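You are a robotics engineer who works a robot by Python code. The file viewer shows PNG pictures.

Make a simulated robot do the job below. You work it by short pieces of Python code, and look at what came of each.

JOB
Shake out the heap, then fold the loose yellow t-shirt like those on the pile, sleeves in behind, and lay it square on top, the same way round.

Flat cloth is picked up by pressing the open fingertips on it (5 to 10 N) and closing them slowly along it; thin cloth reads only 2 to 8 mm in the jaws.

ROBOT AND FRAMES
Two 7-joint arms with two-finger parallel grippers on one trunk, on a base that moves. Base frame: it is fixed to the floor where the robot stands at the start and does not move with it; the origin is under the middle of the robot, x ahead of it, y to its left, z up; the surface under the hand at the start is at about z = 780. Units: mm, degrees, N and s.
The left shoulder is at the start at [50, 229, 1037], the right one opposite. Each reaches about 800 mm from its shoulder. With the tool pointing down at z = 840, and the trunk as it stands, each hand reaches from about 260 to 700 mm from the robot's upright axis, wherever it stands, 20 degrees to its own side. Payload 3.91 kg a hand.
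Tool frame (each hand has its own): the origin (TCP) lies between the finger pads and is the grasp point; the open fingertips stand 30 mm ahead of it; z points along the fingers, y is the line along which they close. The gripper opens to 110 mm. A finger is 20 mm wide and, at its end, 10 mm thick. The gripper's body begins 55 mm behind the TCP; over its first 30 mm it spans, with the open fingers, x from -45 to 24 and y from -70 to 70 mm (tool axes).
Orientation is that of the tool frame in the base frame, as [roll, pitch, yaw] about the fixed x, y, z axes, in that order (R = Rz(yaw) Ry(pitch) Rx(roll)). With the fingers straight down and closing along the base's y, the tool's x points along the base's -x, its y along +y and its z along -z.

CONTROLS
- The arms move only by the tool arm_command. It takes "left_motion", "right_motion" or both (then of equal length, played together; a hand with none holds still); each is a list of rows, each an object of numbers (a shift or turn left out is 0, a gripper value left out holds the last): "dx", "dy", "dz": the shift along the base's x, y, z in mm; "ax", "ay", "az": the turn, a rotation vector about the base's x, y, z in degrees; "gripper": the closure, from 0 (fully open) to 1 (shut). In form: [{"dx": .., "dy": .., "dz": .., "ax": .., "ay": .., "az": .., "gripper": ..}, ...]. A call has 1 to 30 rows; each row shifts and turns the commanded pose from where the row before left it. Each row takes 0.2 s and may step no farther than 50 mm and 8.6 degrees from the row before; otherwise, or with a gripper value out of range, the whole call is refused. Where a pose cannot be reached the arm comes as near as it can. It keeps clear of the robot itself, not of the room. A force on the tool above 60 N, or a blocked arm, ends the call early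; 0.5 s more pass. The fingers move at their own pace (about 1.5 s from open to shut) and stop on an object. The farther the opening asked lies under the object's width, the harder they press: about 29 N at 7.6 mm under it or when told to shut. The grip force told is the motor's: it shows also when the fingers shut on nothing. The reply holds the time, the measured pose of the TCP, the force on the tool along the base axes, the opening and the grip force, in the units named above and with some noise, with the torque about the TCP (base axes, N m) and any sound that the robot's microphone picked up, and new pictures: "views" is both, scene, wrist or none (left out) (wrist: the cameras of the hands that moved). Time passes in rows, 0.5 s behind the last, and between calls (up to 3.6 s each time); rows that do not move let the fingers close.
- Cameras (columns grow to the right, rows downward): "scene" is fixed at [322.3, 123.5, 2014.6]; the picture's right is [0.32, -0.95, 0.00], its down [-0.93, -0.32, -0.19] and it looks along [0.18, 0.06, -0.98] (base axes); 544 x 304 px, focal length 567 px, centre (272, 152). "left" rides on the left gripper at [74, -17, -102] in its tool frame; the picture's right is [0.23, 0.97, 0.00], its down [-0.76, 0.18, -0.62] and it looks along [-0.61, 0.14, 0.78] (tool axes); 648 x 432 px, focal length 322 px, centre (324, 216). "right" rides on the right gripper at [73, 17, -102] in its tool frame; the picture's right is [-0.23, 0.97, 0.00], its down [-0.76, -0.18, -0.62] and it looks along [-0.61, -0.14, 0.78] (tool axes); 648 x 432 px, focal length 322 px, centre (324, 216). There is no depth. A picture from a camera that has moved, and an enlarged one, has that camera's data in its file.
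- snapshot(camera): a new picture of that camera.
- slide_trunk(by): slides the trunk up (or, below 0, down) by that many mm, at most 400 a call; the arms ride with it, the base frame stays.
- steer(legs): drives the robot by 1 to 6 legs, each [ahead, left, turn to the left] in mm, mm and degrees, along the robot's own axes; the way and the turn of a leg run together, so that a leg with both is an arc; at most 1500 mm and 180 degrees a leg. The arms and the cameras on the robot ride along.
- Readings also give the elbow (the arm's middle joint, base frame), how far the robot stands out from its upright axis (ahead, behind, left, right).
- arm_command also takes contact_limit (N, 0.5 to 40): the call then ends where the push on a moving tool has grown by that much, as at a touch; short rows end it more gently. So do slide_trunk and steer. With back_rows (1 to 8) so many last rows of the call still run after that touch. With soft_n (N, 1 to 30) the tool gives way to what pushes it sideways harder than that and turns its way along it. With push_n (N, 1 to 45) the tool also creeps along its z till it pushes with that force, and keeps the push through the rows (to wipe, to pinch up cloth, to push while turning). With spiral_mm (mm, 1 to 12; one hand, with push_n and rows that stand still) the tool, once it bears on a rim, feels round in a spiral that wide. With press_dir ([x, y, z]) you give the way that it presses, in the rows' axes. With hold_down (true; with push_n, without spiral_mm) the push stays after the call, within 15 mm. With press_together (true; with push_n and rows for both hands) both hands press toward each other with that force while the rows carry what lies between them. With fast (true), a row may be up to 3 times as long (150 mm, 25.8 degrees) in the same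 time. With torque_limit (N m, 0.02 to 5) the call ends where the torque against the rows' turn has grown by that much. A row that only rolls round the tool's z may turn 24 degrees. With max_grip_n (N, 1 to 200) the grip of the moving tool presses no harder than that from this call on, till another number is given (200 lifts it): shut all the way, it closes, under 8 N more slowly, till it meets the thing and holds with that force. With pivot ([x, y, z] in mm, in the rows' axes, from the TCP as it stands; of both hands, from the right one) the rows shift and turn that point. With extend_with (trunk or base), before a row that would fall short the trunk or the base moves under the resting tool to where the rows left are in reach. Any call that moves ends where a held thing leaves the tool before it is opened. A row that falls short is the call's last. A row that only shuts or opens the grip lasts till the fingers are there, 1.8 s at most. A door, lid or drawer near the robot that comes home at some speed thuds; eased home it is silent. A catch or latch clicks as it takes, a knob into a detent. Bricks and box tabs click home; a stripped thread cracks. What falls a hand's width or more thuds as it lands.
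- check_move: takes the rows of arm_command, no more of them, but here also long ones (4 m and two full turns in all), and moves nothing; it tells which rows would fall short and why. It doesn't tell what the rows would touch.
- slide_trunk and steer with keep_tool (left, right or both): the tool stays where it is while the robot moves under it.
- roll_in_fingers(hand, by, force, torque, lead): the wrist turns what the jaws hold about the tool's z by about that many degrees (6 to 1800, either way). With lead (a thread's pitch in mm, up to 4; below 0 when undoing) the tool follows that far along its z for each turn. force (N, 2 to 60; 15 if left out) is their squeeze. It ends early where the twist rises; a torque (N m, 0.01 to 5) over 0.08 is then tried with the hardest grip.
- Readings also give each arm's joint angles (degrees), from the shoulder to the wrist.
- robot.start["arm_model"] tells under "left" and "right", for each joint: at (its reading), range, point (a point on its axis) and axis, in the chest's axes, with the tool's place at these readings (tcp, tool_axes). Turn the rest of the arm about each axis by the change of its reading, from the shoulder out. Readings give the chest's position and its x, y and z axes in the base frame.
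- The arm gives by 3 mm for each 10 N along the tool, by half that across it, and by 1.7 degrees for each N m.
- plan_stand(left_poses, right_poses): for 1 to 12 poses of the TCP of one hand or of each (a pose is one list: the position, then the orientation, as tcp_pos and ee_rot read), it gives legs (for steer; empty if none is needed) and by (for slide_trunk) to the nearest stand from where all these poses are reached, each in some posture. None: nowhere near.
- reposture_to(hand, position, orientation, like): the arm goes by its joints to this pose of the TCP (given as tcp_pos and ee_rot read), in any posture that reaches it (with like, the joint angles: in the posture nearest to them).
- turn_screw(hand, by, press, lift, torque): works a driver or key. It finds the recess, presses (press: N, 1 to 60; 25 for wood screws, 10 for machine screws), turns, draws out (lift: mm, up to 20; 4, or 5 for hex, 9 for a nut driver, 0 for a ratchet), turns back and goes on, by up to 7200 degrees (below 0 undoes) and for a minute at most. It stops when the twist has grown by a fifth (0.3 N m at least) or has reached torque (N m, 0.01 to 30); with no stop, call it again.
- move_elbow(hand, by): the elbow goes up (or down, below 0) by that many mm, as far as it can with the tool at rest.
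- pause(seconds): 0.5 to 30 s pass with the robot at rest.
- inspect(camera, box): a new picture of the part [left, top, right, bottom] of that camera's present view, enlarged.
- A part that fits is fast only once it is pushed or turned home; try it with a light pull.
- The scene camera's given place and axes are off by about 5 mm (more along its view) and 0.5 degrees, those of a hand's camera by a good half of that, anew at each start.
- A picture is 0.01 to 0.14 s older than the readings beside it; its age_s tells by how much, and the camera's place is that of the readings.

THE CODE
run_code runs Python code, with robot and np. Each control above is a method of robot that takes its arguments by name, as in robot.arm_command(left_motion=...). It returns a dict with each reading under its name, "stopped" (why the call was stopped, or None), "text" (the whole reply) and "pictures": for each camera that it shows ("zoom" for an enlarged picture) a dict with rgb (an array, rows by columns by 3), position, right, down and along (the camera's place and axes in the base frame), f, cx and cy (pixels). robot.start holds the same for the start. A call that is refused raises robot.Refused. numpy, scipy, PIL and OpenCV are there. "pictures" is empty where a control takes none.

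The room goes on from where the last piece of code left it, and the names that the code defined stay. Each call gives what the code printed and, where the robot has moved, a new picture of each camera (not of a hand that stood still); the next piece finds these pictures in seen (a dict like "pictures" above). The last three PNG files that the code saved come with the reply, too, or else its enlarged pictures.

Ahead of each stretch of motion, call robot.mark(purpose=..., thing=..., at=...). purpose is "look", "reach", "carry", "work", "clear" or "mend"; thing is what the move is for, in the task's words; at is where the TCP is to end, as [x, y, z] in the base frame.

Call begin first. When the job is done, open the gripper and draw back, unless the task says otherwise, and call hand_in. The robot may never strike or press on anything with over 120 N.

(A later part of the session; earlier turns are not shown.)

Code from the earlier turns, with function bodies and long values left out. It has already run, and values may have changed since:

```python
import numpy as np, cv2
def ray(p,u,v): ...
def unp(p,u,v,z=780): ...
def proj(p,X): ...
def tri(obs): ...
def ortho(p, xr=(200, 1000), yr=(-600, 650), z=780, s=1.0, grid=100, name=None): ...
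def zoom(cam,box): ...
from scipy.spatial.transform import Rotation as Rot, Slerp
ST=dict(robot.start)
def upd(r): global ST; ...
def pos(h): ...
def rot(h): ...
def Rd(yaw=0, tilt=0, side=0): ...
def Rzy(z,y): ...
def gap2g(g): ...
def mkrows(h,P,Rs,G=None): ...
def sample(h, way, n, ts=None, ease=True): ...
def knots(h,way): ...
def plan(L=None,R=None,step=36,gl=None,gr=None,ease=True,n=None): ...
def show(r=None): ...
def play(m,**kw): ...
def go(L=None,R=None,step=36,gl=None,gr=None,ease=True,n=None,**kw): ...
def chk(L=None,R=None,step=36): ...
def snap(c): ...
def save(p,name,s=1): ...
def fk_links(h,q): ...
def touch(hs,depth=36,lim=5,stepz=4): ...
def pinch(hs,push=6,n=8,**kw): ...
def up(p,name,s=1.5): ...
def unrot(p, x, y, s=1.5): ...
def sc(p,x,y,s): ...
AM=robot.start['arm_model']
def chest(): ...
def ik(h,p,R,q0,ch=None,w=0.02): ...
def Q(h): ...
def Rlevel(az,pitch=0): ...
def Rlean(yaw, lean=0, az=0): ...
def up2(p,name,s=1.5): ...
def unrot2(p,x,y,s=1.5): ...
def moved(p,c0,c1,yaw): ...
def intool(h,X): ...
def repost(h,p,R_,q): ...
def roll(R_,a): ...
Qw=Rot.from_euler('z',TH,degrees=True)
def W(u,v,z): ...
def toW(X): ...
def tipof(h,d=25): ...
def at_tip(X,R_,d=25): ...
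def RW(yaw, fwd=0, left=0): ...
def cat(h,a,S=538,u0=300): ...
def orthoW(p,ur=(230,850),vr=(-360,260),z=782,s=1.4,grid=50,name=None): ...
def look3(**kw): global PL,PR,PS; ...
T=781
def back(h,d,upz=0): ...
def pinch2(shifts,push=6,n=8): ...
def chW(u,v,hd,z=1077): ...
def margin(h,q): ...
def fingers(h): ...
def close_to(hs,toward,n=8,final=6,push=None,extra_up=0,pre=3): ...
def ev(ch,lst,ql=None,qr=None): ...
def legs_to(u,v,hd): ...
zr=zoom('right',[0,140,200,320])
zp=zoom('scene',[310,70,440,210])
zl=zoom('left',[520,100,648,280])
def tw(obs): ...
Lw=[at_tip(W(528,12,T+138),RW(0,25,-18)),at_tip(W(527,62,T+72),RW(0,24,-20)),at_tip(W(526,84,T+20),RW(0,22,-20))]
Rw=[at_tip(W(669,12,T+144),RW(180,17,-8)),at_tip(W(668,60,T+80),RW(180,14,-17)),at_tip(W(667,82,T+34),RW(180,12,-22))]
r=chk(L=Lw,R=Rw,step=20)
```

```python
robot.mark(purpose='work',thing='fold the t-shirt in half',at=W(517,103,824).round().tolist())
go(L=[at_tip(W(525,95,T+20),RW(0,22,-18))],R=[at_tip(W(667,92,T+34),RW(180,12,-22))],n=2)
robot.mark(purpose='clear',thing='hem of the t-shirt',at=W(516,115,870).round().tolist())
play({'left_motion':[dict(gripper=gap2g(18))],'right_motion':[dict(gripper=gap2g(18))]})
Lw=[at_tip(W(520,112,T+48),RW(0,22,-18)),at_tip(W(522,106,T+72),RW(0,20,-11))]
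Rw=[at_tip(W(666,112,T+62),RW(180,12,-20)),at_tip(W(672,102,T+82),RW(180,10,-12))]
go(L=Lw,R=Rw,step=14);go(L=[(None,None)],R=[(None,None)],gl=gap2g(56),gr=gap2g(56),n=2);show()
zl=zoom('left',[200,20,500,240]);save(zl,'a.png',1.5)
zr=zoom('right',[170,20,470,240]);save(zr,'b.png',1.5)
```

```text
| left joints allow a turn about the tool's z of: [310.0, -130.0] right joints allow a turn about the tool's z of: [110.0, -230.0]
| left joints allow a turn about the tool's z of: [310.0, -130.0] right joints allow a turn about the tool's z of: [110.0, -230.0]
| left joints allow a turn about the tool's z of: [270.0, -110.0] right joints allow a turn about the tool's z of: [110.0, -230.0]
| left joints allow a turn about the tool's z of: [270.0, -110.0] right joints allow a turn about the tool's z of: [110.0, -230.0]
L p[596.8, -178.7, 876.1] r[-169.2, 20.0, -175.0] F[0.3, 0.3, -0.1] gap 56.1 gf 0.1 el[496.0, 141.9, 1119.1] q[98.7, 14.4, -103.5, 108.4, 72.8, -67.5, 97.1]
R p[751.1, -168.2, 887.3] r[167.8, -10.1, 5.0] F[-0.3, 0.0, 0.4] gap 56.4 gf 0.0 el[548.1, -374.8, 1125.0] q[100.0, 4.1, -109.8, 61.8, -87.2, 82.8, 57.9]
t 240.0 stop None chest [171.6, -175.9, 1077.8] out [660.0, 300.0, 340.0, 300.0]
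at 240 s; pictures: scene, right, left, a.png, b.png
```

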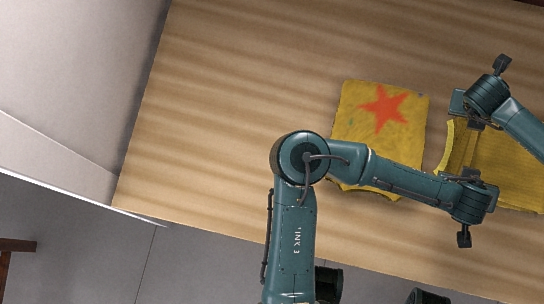

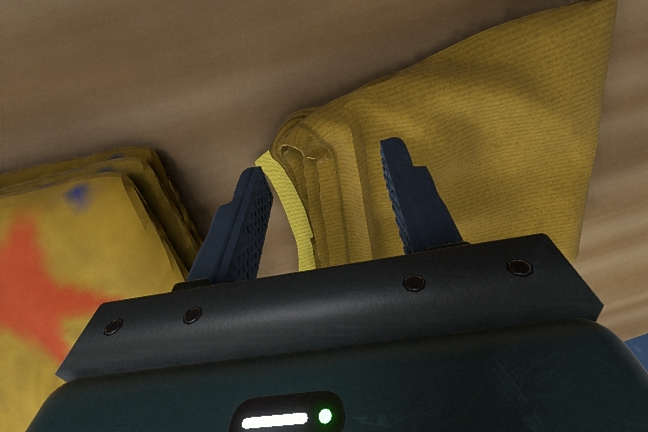

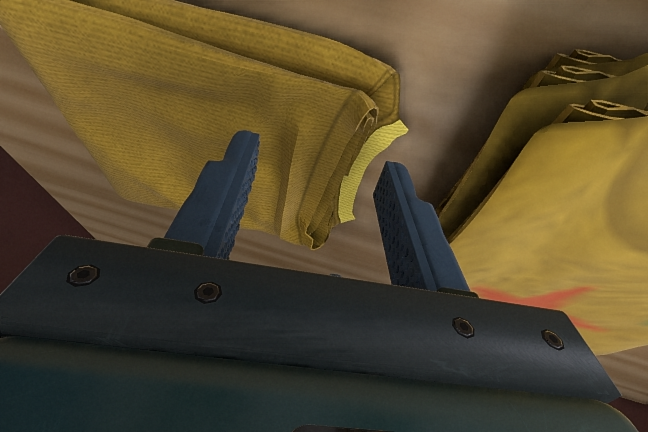

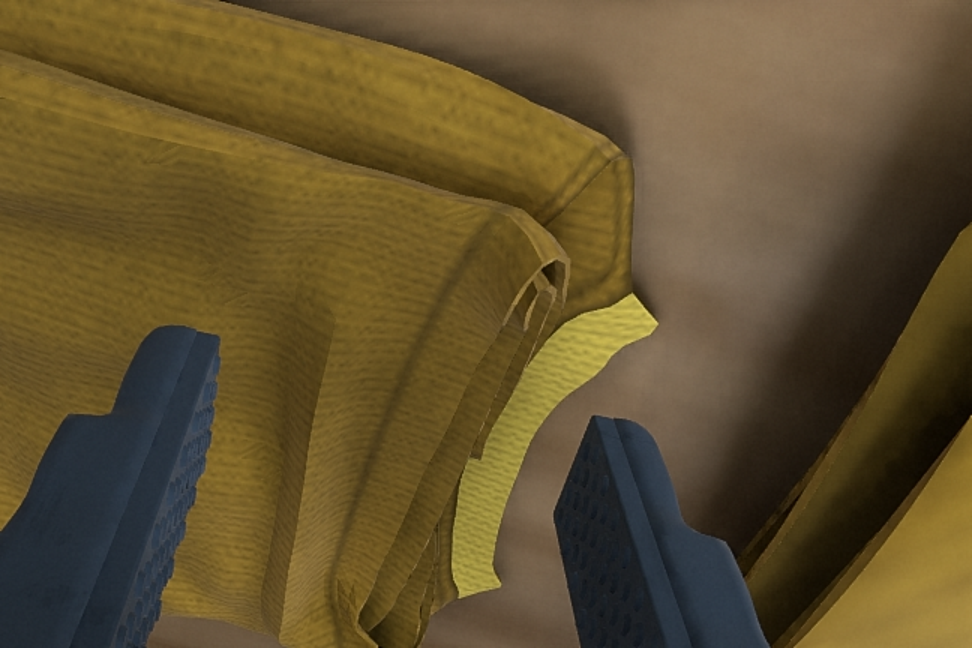

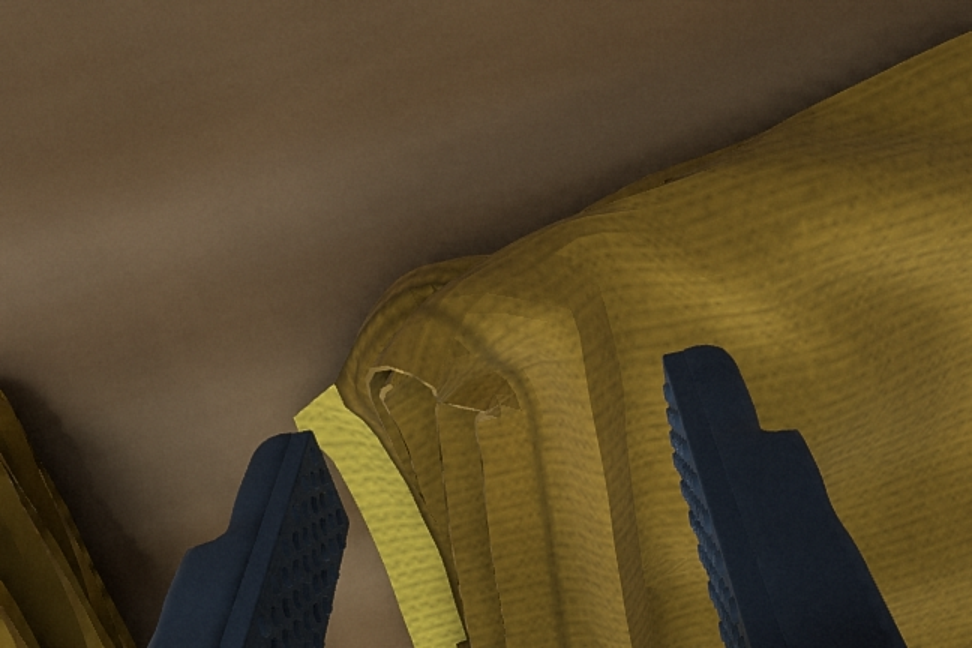

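```python
for nm,px,h in [('cornerA',(630,158),3),('mid',(634,230),0),('hpsA',(632,293),0),('collar',(658,324),0),('foldA',(480,72),4),('hem base',(490,205),16),('hem top',(565,262),32)]:
    print('L',nm,(toW(unp(*sc(zl,*px,1.5),T-4+h+3))-[0,0,T]).round())
for nm,px,h in [('hpsB',(336,385),2),('collar',(295,418),2),('mid',(365,320),8),('cornerB',(420,268),14),('fold',(500,254),10),('hem base',(585,237),26),('hem top',(372,370),45)]:
    print('R',nm,(toW(unp(*sc(zr,*px,1.5),T+6+h))-[0,0,T]).round())
pl=seen['left']
for px,h in [((548,124),50),((575,52),10),((448,240),50)]: print('pile',(toW(unp(pl,*px,T+h))-[0,0,T]).round())
print(fingers('left'),fingers('right'))
```

```text
L cornerA [509. 127.   2.]
L mid [525. 133.  -1.]
L hpsA [539. 138.  -1.]
L collar [545. 146.  -1.]
L foldA [501.  97.   3.]
L hem base [517. 105.  15.]
L hem top [512. 120.  31.]
R hpsB [671. 128.   8.]
R collar [667. 139.   8.]
R mid [684. 117.  14.]
R cornerB [691. 103.  20.]
R fold [689.  86.  16.]
R hem base [690.  71.  32.]
R hem top [682. 118.  51.]
pile [482. 183.  50.]
pile [472. 193.  10.]
pile [576. 190.  50.]
[array([521.6,  76.8,  72.3]), array([525.2, 131.9,  62.5])] [array([674.2, 128.2,  71.6]), array([672.1,  73.1,  83.3])]
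at 240 s; pictures: none, as the robot has not moved
```

```python
RLn=RW(0,16,-9);RRn=RW(180,10,-11)
robot.mark(purpose='reach',thing='neck corners of the folded t-shirt',at=W(516,121,812).round().tolist())
go(L=[at_tip(W(521,118,T+48),RLn),at_tip(W(521,118,T+20),RLn)],R=[at_tip(W(679,110,T+60),RRn),at_tip(W(679,110,T+32),RRn)],gl=gap2g(46),gr=gap2g(50),step=14,contact_limit=6);show()
print(fingers('left'),fingers('right'))
```

```text
| left joints allow a turn about the tool's z of: [270.0, -80.0] right joints allow a turn about the tool's z of: [110.0, -220.0]
L p[596.4, -166.8, 824.5] r[-171.1, 16.0, -175.1] F[0.0, 0.2, -0.1] gap 46.1 gf 0.1 el[499.0, 142.1, 1092.8] q[94.0, 14.4, -107.5, 105.3, 71.9, -64.9, 95.2]
R p[757.9, -160.1, 837.3] r[168.8, -10.0, 5.2] F[0.2, 0.1, 0.2] gap 50.4 gf 0.0 el[550.1, -360.8, 1094.1] q[94.4, 1.6, -111.3, 56.8, -89.3, 78.3, 56.7]
t 242.6 stop None chest [171.5, -176.0, 1077.3] out [660.0, 300.0, 340.0, 300.0]
[array([521.1,  94.4,  18.4]), array([523.2, 140. ,  11.6])] [array([681.3, 133.4,  22.5]), array([679.8,  83.9,  32.1])]
at 243 s; pictures: scene, right, left
```

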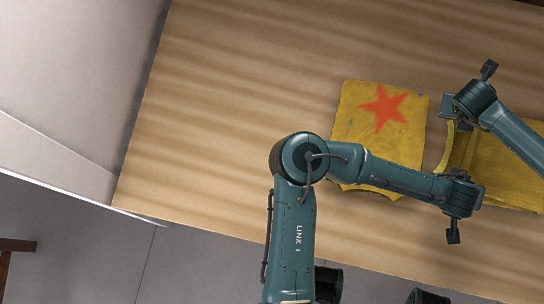

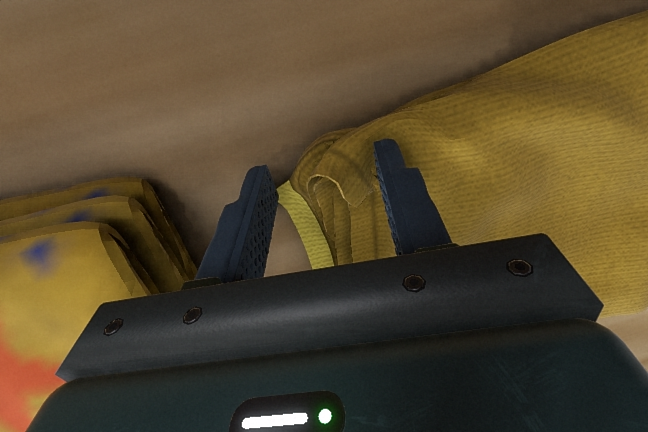

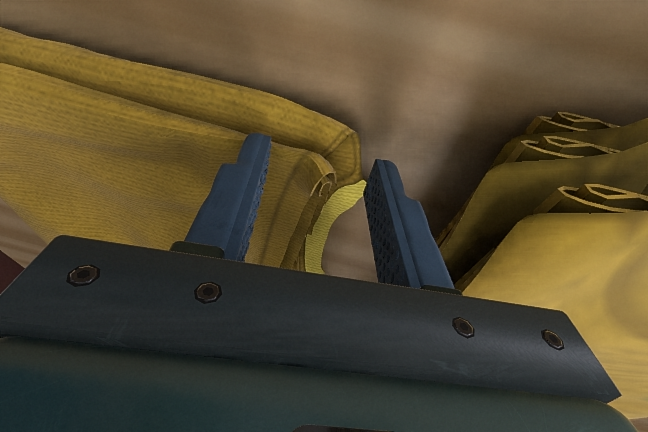

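```python
robot.mark(purpose='reach',thing='neck corners of the folded t-shirt',at=W(520,112,812).round().tolist())
go(L=[at_tip(W(525,119,T+11),RLn)],R=[at_tip(W(676,110,T+23),RRn)],n=2,contact_limit=5);
play({h+'_motion':[dict()]*9 for h in ('left','right')},push_n=6);show();print(fingers('left'),fingers('right'))
zl=zoom('left',[220,70,460,260]);save(zl,'a.png',1.5)
zr=zoom('right',[200,70,440,260]);save(zr,'b.png',1.5)
```

```text
| left joints allow a turn about the tool's z of: [270.0, -130.0] right joints allow a turn about the tool's z of: [110.0, -230.0]
| left joints allow a turn about the tool's z of: [270.0, -130.0] right joints allow a turn about the tool's z of: [110.0, -230.0]
L p[602.5, -166.5, 811.7] r[-171.3, 16.0, -175.1] F[-2.5, 0.4, 6.6] gap 46.0 gf 0.1 el[500.0, 140.0, 1083.9] q[92.4, 13.9, -108.3, 103.2, 70.8, -64.0, 94.3]
R p[754.5, -160.6, 825.1] r[169.6, -10.0, 5.2] F[-0.3, 0.7, 5.3] gap 50.4 gf 0.0 el[551.1, -365.0, 1087.0] q[93.2, 2.2, -111.6, 57.8, -89.9, 76.7, 57.5]
t 245.6 stop None chest [170.5, -176.2, 1077.4] out [660.0, 300.0, 340.0, 300.0]
[array([527.2,  94.3,   5.5]), array([529.2, 139.8,  -1.2])] [array([677.9, 133.7,  10.6]), array([676.5,  84.1,  19.5])]
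at 246 s; pictures: scene, right, left, a.png, b.png
```

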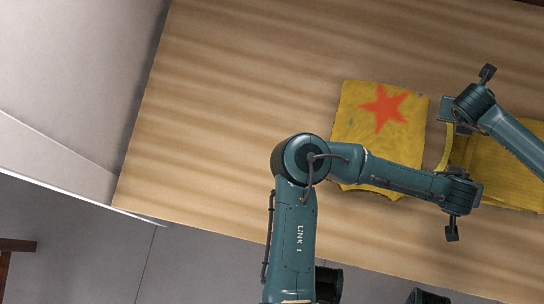

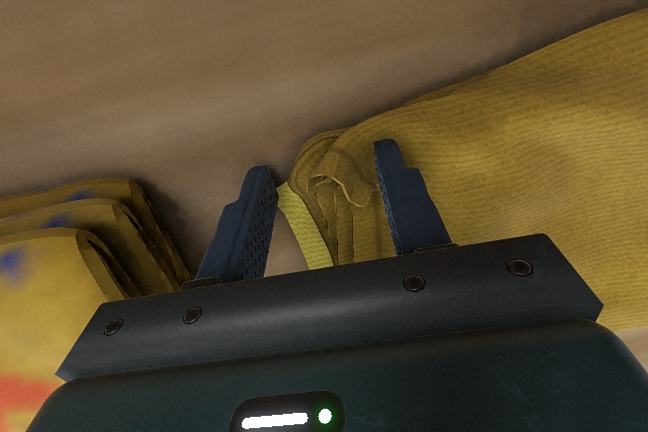

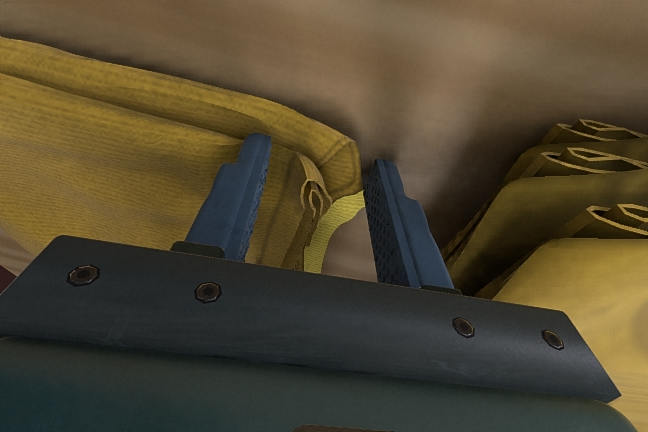

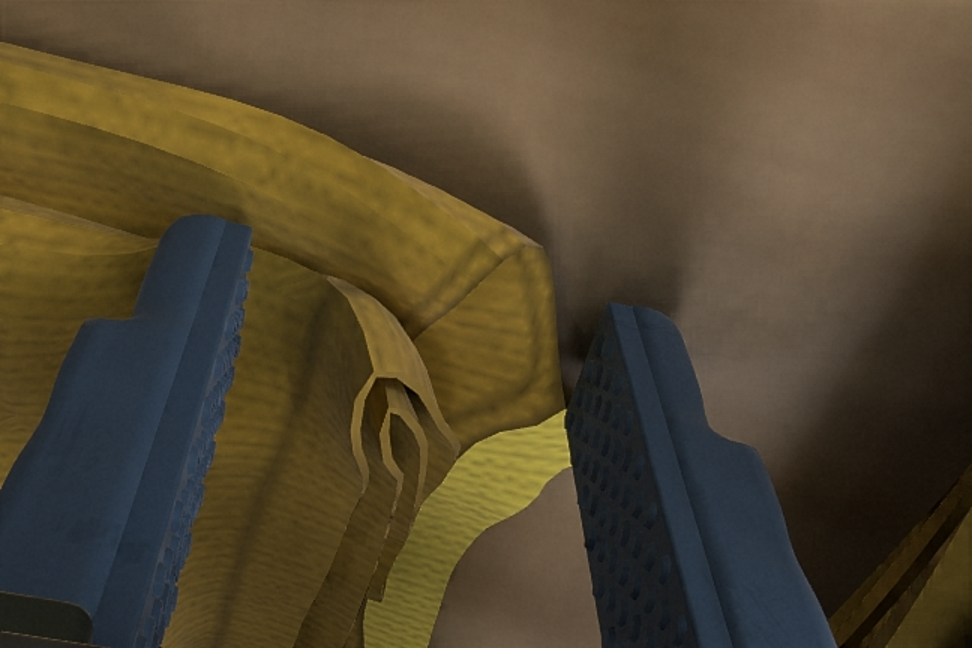

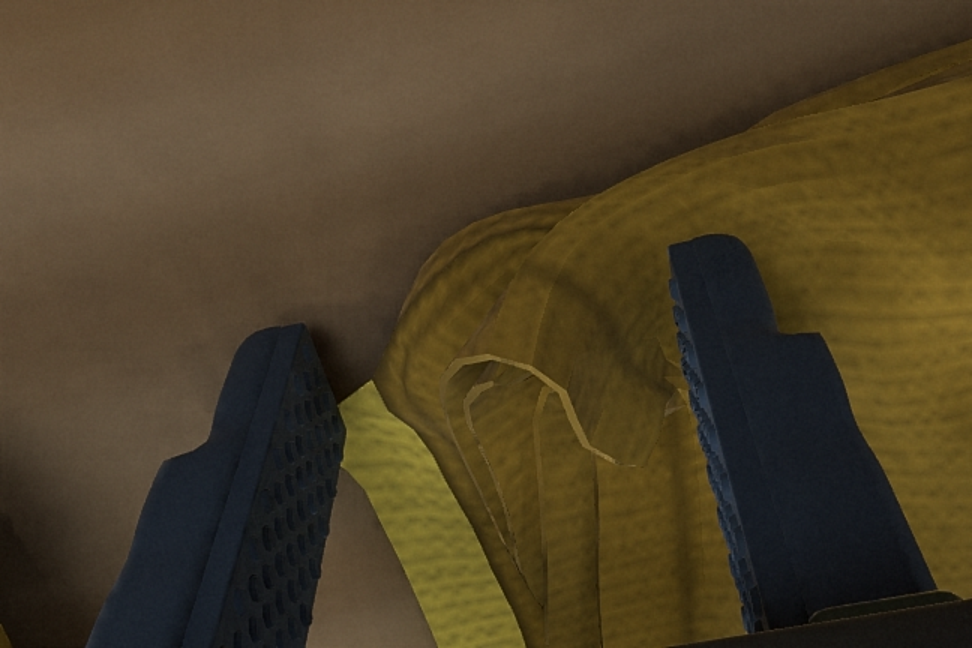

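```python
def close_flat(hs,toward,final,n=6,push=5,frac=1.0,shut=False):
    m={}
    for h in hs:
        g=ST[h+'_finger_gap'];sh=np.array(toward)*(g-final)/2*frac/n;g0=gap2g(g);g1=gap2g(final)
        m[h+'_motion']=[dict(gripper=float(g0+(g1-g0)*(i+1)/n),dx=float(sh[0]),dy=float(sh[1])) for i in range(n)]+([dict(gripper=1.0)]*4 if shut else [])
    return play(m,push_n=push) if push else play(m)
close_flat(['left','right'],Qw.apply([0,-1,0]),28);show();print(fingers('left'),fingers('right'))
zl=zoom('left',[220,70,460,260]);save(zl,'a.png',1.5)
zr=zoom('right',[200,70,440,260]);save(zr,'b.png',1.5)
```

```text
| left joints allow a turn about the tool's z of: [270.0, -130.0] right joints allow a turn about the tool's z of: [110.0, -230.0]
L p[603.3, -175.4, 810.5] r[-171.1, 16.2, -174.8] F[-0.6, 0.9, 1.9] gap 26.9 gf 0.5 el[501.9, 132.1, 1081.1] q[91.9, 12.4, -107.9, 102.1, 70.5, -64.3, 95.0]
R p[756.2, -171.2, 823.3] r[169.6, -10.1, 4.8] F[-0.2, 1.3, 3.7] gap 27.4 gf 0.2 el[550.9, -374.0, 1087.9] q[93.4, 4.0, -111.8, 59.5, -90.3, 76.2, 58.0]
t 247.1 stop None chest [171.2, -176.1, 1077.1] out [660.0, 300.0, 330.0, 300.0]
[array([527.9,  94.8,   3. ]), array([528.9, 121.4,  -1. ])] [array([678.4, 111.6,  10.8]), array([677.5,  84.6,  15.7])]
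at 248 s; pictures: scene, right, left, a.png, b.png
```

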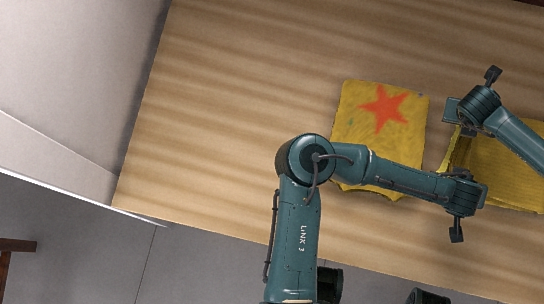

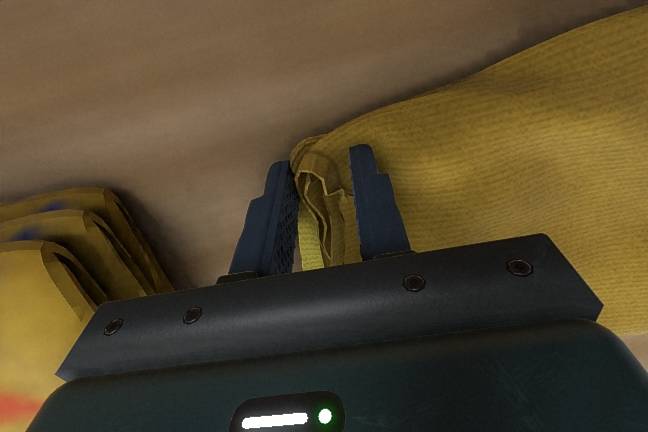

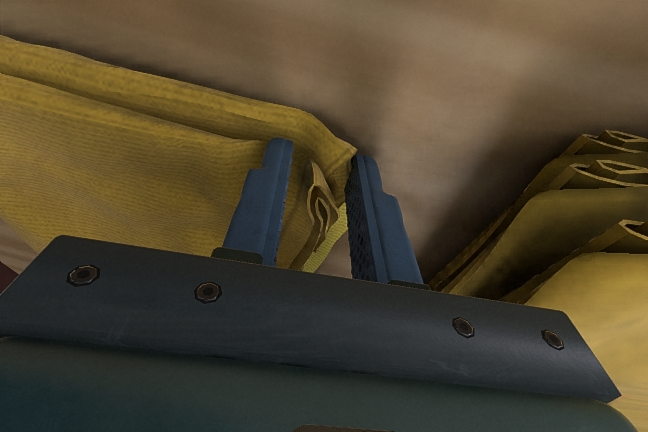

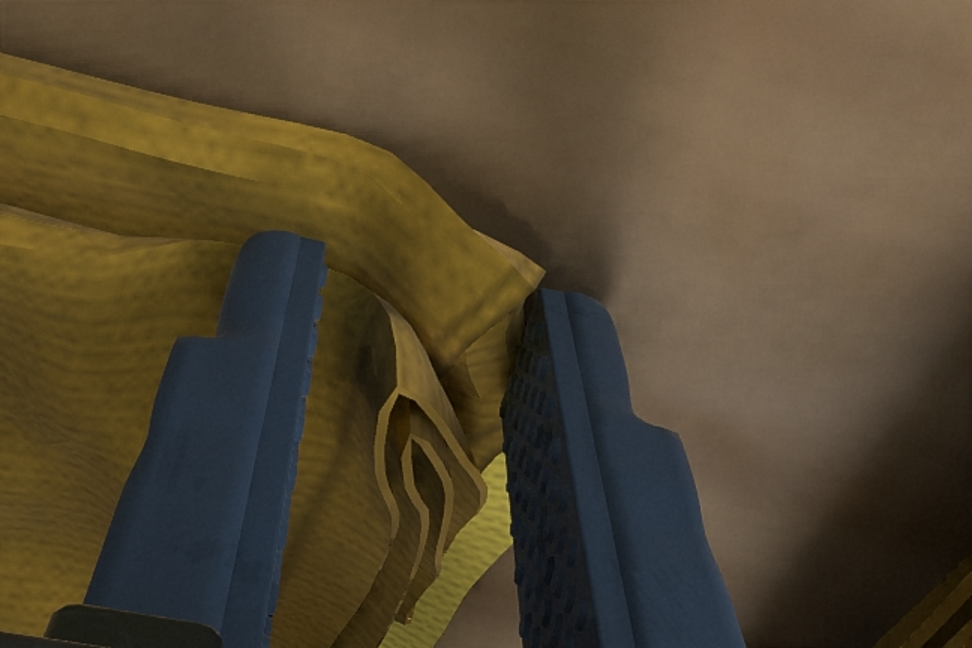

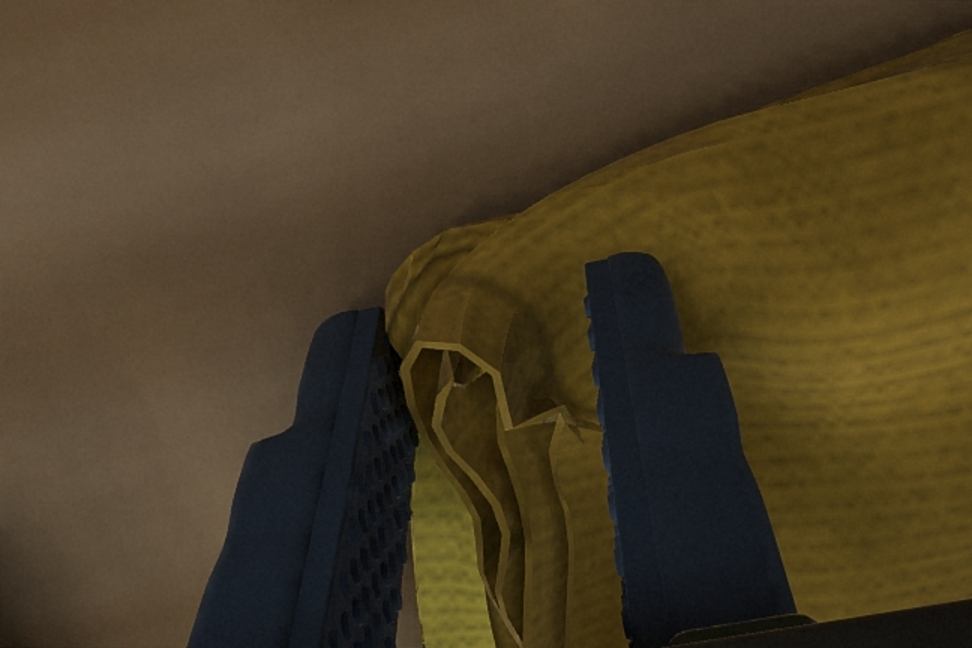

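```python
play({h+'_motion':[dict()]*3 for h in ('left','right')},push_n=7)
close_flat(['left','right'],Qw.apply([0,-1,0]),8,n=6,push=7,frac=0.9,shut=True);show();print(fingers('left'),fingers('right'))
zl=zoom('left',[220,70,460,260]);save(zl,'a.png',1.5)
zr=zoom('right',[200,70,440,260]);save(zr,'b.png',1.5)
```

```text
| left joints allow a turn about the tool's z of: [270.0, -130.0] right joints allow a turn about the tool's z of: [110.0, -230.0]
| left joints allow a turn about the tool's z of: [270.0, -130.0] right joints allow a turn about the tool's z of: [110.0, -230.0]
L p[605.0, -182.9, 810.2] r[-170.5, 16.4, -174.4] F[0.3, 1.3, 7.7] gap 7.5 gf 21.2 el[502.9, 125.9, 1078.1] q[91.4, 11.3, -107.5, 101.0, 70.0, -64.1, 95.4]
R p[756.9, -180.2, 824.2] r[169.1, -10.3, 5.0] F[-0.3, 1.5, 6.8] gap 6.9 gf 17.7 el[552.0, -382.0, 1090.2] q[93.7, 5.3, -112.1, 60.9, -90.7, 76.2, 57.9]
t 251.0 stop None chest [170.5, -176.0, 1077.3] out [660.0, 300.0, 320.0, 310.0]
[array([529.4,  96.5,   1.4]), array([5.297e+02, 1.039e+02, 2.000e-01])] [array([678.1,  92.2,  13.6]), array([677.8,  85.5,  14.9])]
at 251 s; pictures: scene, right, left, a.png, b.png
```

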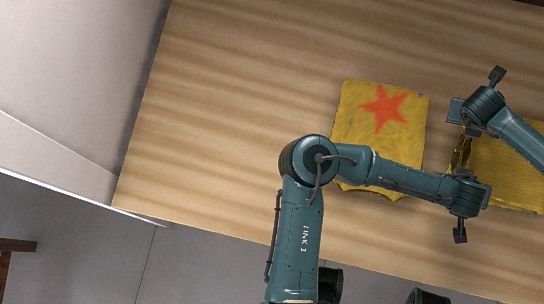

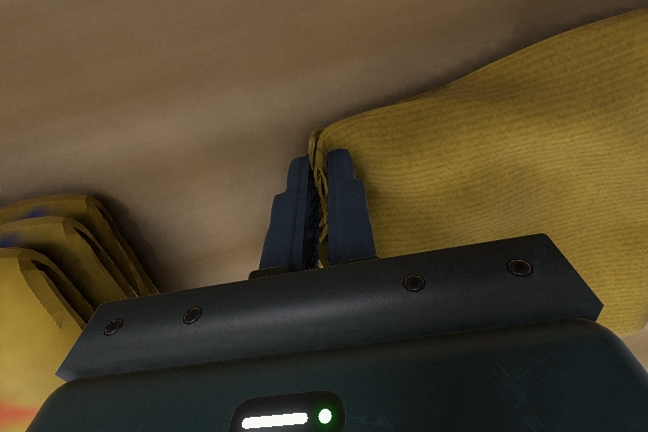

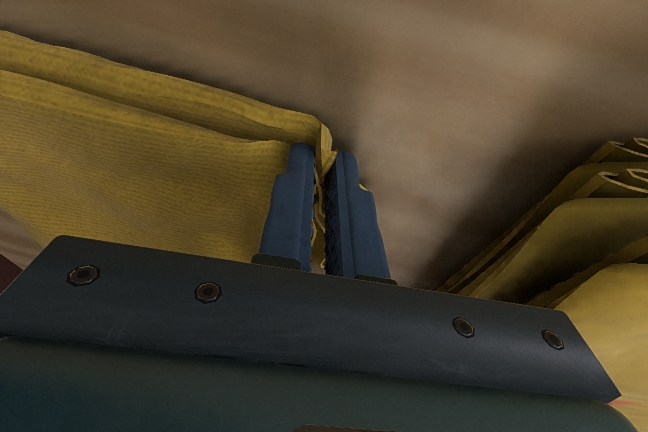

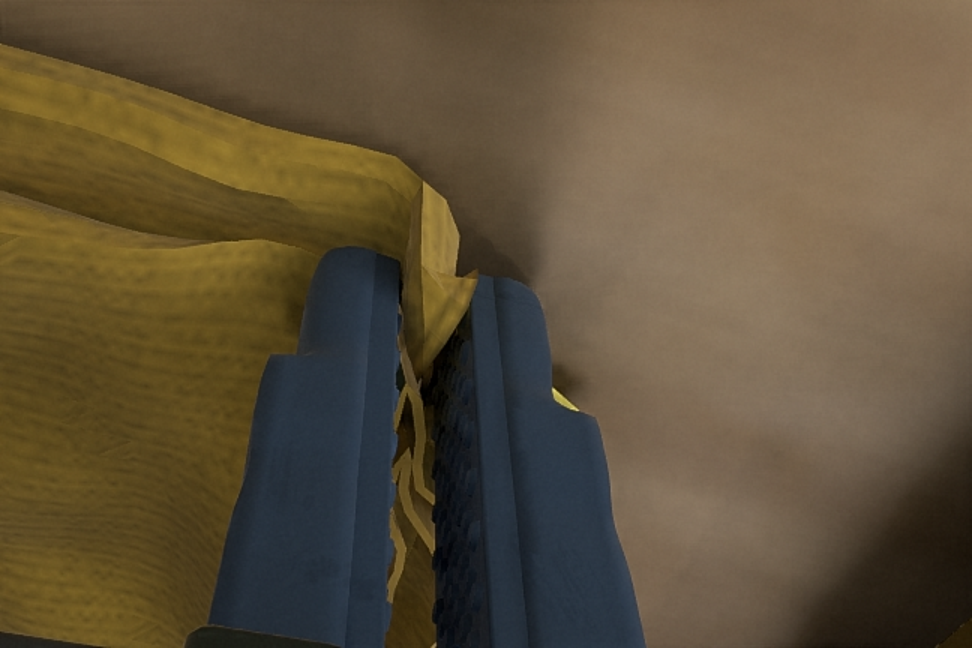

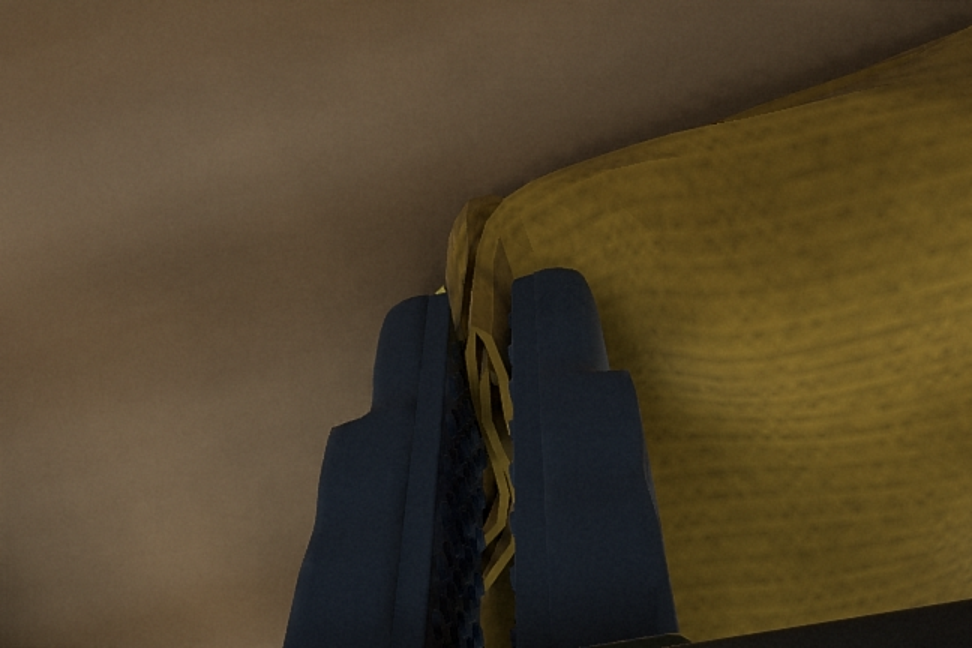

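```python
robot.mark(purpose='carry',thing='folded yellow t-shirt',at=W(520,90,920).round().tolist())
tl=toW(tipof('left'));tr=toW(tipof('right'));print(tl.round(),tr.round())
go(L=[at_tip(W(tl[0],tl[1]-4,tl[2]+25),RW(0,16,-14)),at_tip(W(tl[0],tl[1]-15,tl[2]+110),RW(0,16,-18))],R=[at_tip(W(tr[0],tr[1]-4,tr[2]+25),RW(180,10,-14)),at_tip(W(tr[0],tr[1]-15,tr[2]+110),RW(180,12,-16))],step=16,gl=1.0,gr=1.0);show()
```

```text
[528. 101. 787.] [677.  90. 800.]
| left joints allow a turn about the tool's z of: [260.0, -80.0] right joints allow a turn about the tool's z of: [110.0, -220.0]
L p[606.4, -195.1, 917.2] r[-162.4, 15.7, -175.3] F[0.8, 0.3, -0.5] gap 6.9 gf 19.4 el[493.1, 151.1, 1120.9] q[99.1, 16.3, -96.7, 104.7, 82.0, -65.7, 88.6]
R p[757.5, -193.7, 930.0] r[164.3, -11.7, 4.7] F[-0.5, 0.4, -0.5] gap 6.3 gf 16.5 el[544.0, -388.8, 1147.0] q[104.6, 6.6, -109.3, 63.8, -87.5, 87.6, 57.1]
t 253.1 stop None chest [171.7, -176.0, 1075.6] out [660.0, 300.0, 350.0, 320.0]
at 253 s; pictures: scene, right, left
```

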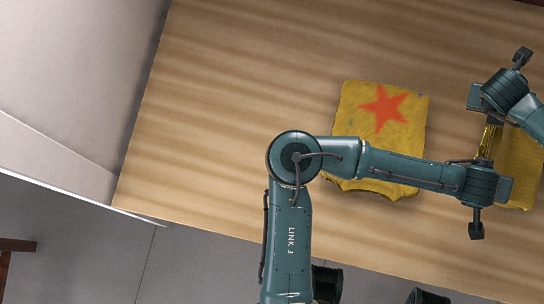

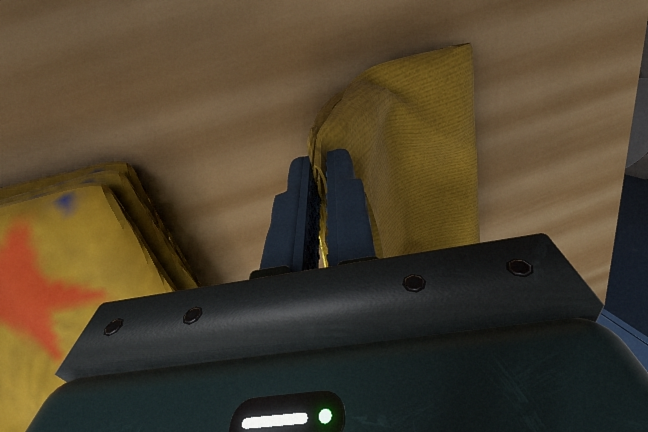

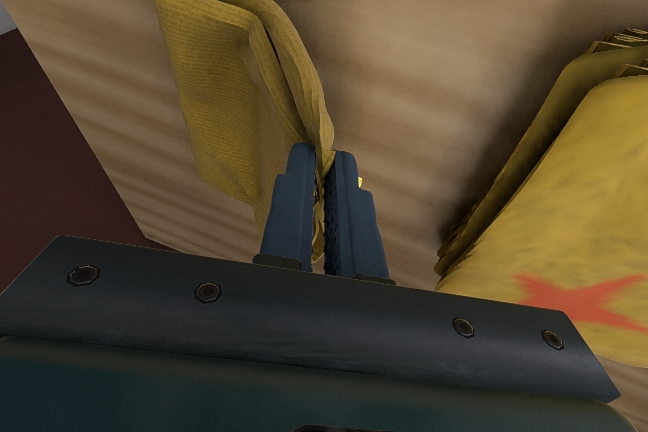

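```python
show()
p=snap('scene');save(p,'a.png',2)
PL=snap('left');PR=snap('right');save(PL,'b.png',1.5);save(PR,'c.png',1.5)
```

```text
L p[606.4, -195.1, 917.2] r[-162.4, 15.7, -175.3] F[0.8, 0.3, -0.5] gap 6.9 gf 19.4 el[493.1, 151.1, 1120.9] q[99.1, 16.3, -96.7, 104.7, 82.0, -65.7, 88.6]
R p[757.5, -193.7, 930.0] r[164.3, -11.7, 4.7] F[-0.5, 0.4, -0.5] gap 6.3 gf 16.5 el[544.0, -388.8, 1147.0] q[104.6, 6.6, -109.3, 63.8, -87.5, 87.6, 57.1]
t 253.1 stop None chest [171.7, -176.0, 1075.6] out [660.0, 300.0, 350.0, 320.0]
at 256 s; pictures: a.png, b.png, c.png
```

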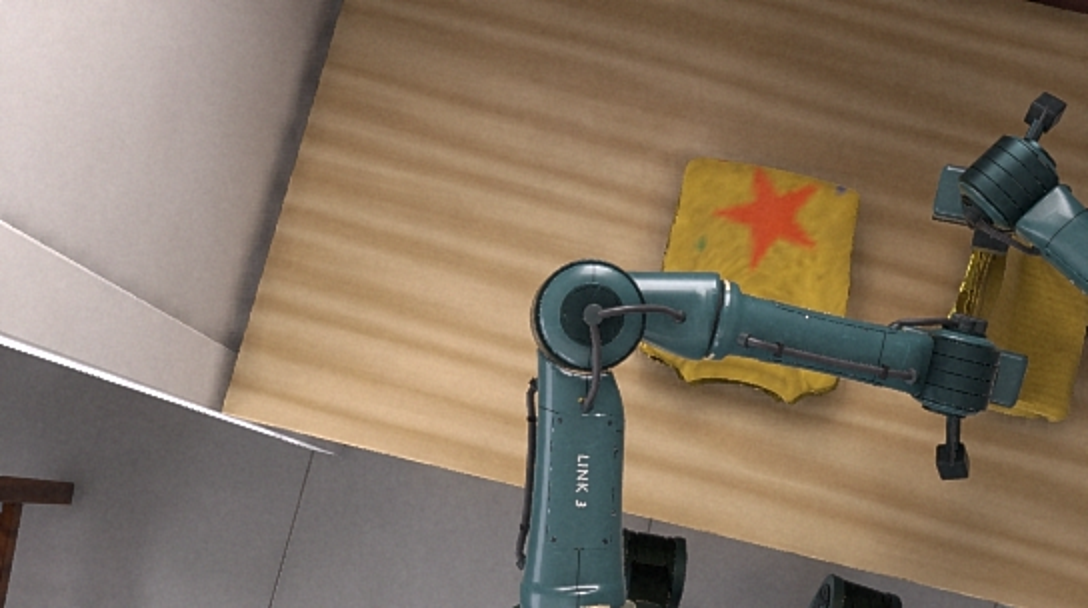

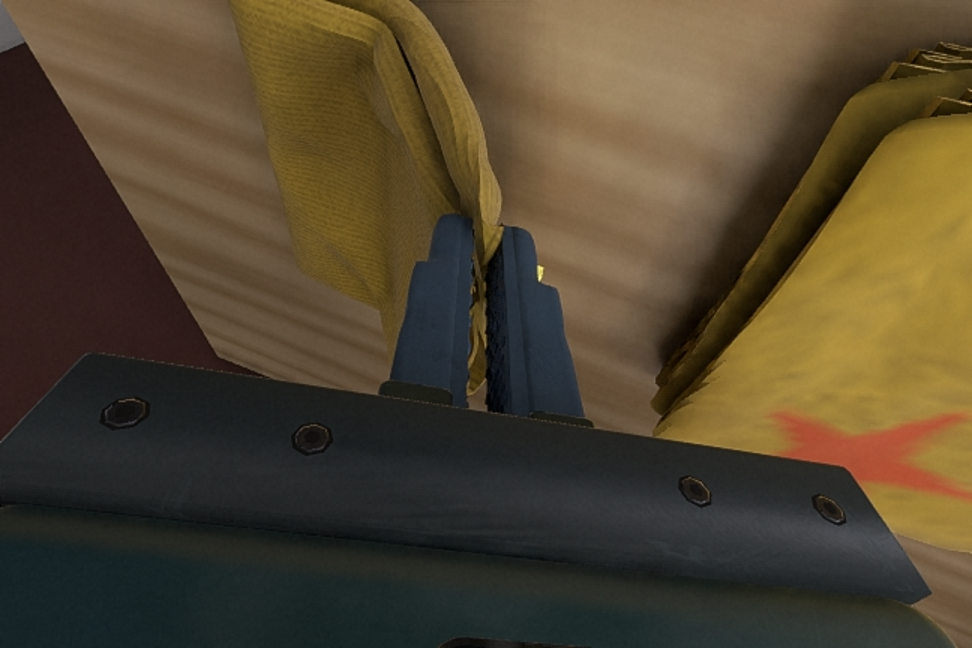

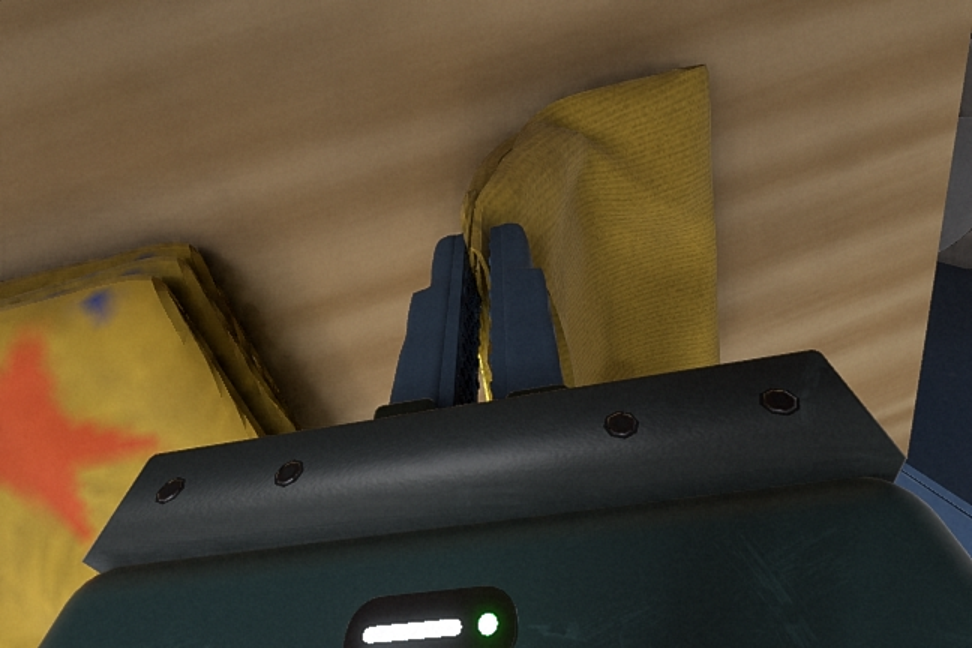

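```python
print(toW(tipof('left')),toW(tipof('right')))
DZ=10  # right-arm frame reads ~10 higher
def pair(u,v,h,phi,lean=0,outL=14,outR=12,sep=149.4,dzr=13):
    # phi: direction of front normal in work frame (90 now, 0 = facing +u); lean: fingers lean toward the front normal
    Rz=Rot.from_euler('z',phi,degrees=True)
    e=Rz.apply([0,1,0])  # toward the left hand
    c=np.array([u,v,T-4+h])
    tl=c+e*sep/2; tr=c-e*sep/2+[0,0,dzr]
    RL=Qw*Rz*Qw.inv()*RW(-90,lean,-outL); RR=Qw*Rz*Qw.inv()*RW(90,lean,outR)
    return at_tip(W(*tl),RL),at_tip(W(*tr),RR)
l,r=pair(602.5,80.5,120,85.8,-17,16,12)
print(l[0],pos('left'),np.degrees((l[1]*rot('left').inv()).as_rotvec()))
print(r[0],pos('right'),np.degrees((r[1]*rot('right').inv()).as_rotvec()))
def evp(ch,lst,ql=None,qr=None):
    ql=Q('left') if ql is None else ql;qr=Q('right') if qr is None else qr
    for a in lst:
        l,r=pair(*a)
        ql,e,el=ik('left',*l,ql,ch=ch);qr,e2,er=ik('right',*r,qr,ch=ch)
        print('  ',a,ql,e,margin('left',ql),el,'|',qr,e2,margin('right',qr),er)
    return ql,qr
print(AM['left']['range'],AM['right']['range'])
ql,qr=evp(chest(),[(602,50,190,86,-10),(600,40,250,80,0),(595,60,290,60,0),(595,100,300,40,0),(600,130,300,20,0),(620,150,300,0,0)])
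print('after steer')
ql,qr=evp(chW(20,290,3),[(560,315,300,3,0),(690,296,290,3,0),(690,296,255,3,0),(640,293,230,3,10),(570,290,160,3,20),(520,287,100,3,30),(497,285,66,3,40)],ql,qr)
```

```text
[527.88142269  85.21089507 894.25928028] [676.96483558  74.23876912 906.43275706]
[ 606.51018729 -194.40872099  919.98147829] [ 606.4 -195.1  917.2] [-0.07896813  0.41119434  0.88067563]
[ 767.98144892 -192.03057429  933.38518007] [ 757.5 -193.7  930. ] [-2.06271852 23.1512766  -7.35702902]
[[-66.0, 170.0], [-23.0, 147.0], [-147.0, 147.0], [2.0, 144.0], [-164.0, 164.0], [-115.0, 115.0], [-172.0, 172.0]] [[-66.0, 170.0], [-23.0, 147.0], [-147.0, 147.0], [2.0, 144.0], [-164.0, 164.0], [-115.0, 115.0], [-172.0, 172.0]]
   (602, 50, 190, 86, -10) [107.   6. -91.  92.  94. -79.  84.] 0.0 29 [ 496.   96. 1165.] | [ 102.  -11. -102.    8.  -79.  114.   23.] 1.8 1 [ 530. -296. 1133.]
   (600, 40, 250, 80, 0) [114.  -1. -88.  81. 100. -91.  73.] 0.0 22 [ 485.   58. 1201.] | [ 109.   -3. -109.   14.  -60.  114.   28.] 0.1 1 [ 532. -340. 1170.]
   (595, 60, 290, 60, 0) [114.   9. -82.  86. 103. -93.  49.] 0.0 22 [ 479.  110. 1204.] | [ 115.    5. -108.   27.  -55.  113.   55.] 0.0 2 [ 526. -383. 1201.]
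   (595, 100, 300, 40, 0) [111.  19. -79.  88. 104. -95.  23.] 0.0 20 [ 470.  165. 1186.] | [ 119.   11. -108.   42.  -50.  105.   83.] 0.0 10 [ 516. -418. 1220.]
   (600, 130, 300, 20, 0) [107.  24. -76.  83. 106. -98.  -6.] 0.0 17 [ 467.  188. 1168.] | [ 123.   16. -110.   56.  -47.   96.  109.] 0.0 19 [ 504. -445. 1237.]
   (620, 150, 300, 0, 0) [ 106.   20.  -76.   66.  106. -103.  -38.] 0.0 12 [ 477.  170. 1161.] | [ 127.   17. -113.   63.  -45.   89.  132.] 0.0 26 [ 494. -451. 1251.]
after steer
   (560, 315, 300, 3, 0) [ 106.   18.  -76.   62.  105. -103.  -40.] 0.0 12 [ 381.  310. 1165.] | [ 126.   16. -113.   60.  -45.   90.  130.] 0.0 25 [ 428. -294. 1248.]
   (690, 296, 290, 3, 0) [108.  -8. -81.   8.  99. -95. -70.] 35.4 6 [ 402.  172. 1172.] | [ 111.   -3. -113.    8.  -52.   97.  104.] 33.1 6 [ 454. -185. 1180.]
   (690, 296, 255, 3, 0) [105.  -8. -81.   8.  99. -94. -71.] 28.8 6 [ 407.  171. 1156.] | [ 108.   -4. -113.    8.  -52.   96.  104.] 25.9 6 [ 459. -183. 1164.]
   (640, 293, 230, 3, 10) [101.  12. -82.  52.  96. -88. -50.] 0.0 27 [ 400.  277. 1137.] | [ 117.   17. -114.   55.  -56.   77.  122.] 0.0 33 [ 452. -295. 1205.]
   (570, 290, 160, 3, 20) [ 93.  28. -85.  92.  82. -76. -27.] 0.0 39 [ 369.  358. 1096.] | [ 121.   31. -120.   95.  -74.   55.  146.] 0.0 26 [ 429. -373. 1211.]
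   (520, 287, 100, 3, 30) [ 86.  34. -89. 113.  59. -71. -11.] 0.0 31 [ 349.  386. 1058.] | [ 109.   41. -114.  117. -111.   55.  171.] 0.0 1 [ 430. -416. 1151.]
   (497, 285, 66, 3, 40) [ 79.  36. -93. 122.  37. -72.  -0.] 0.0 22 [ 339.  391. 1025.] | [  75.   47.  -86.  127. -140.   72.  171.] 0.0 1 [ 418. -442. 1019.]
at 256 s; pictures: none, as the robot has not moved
```

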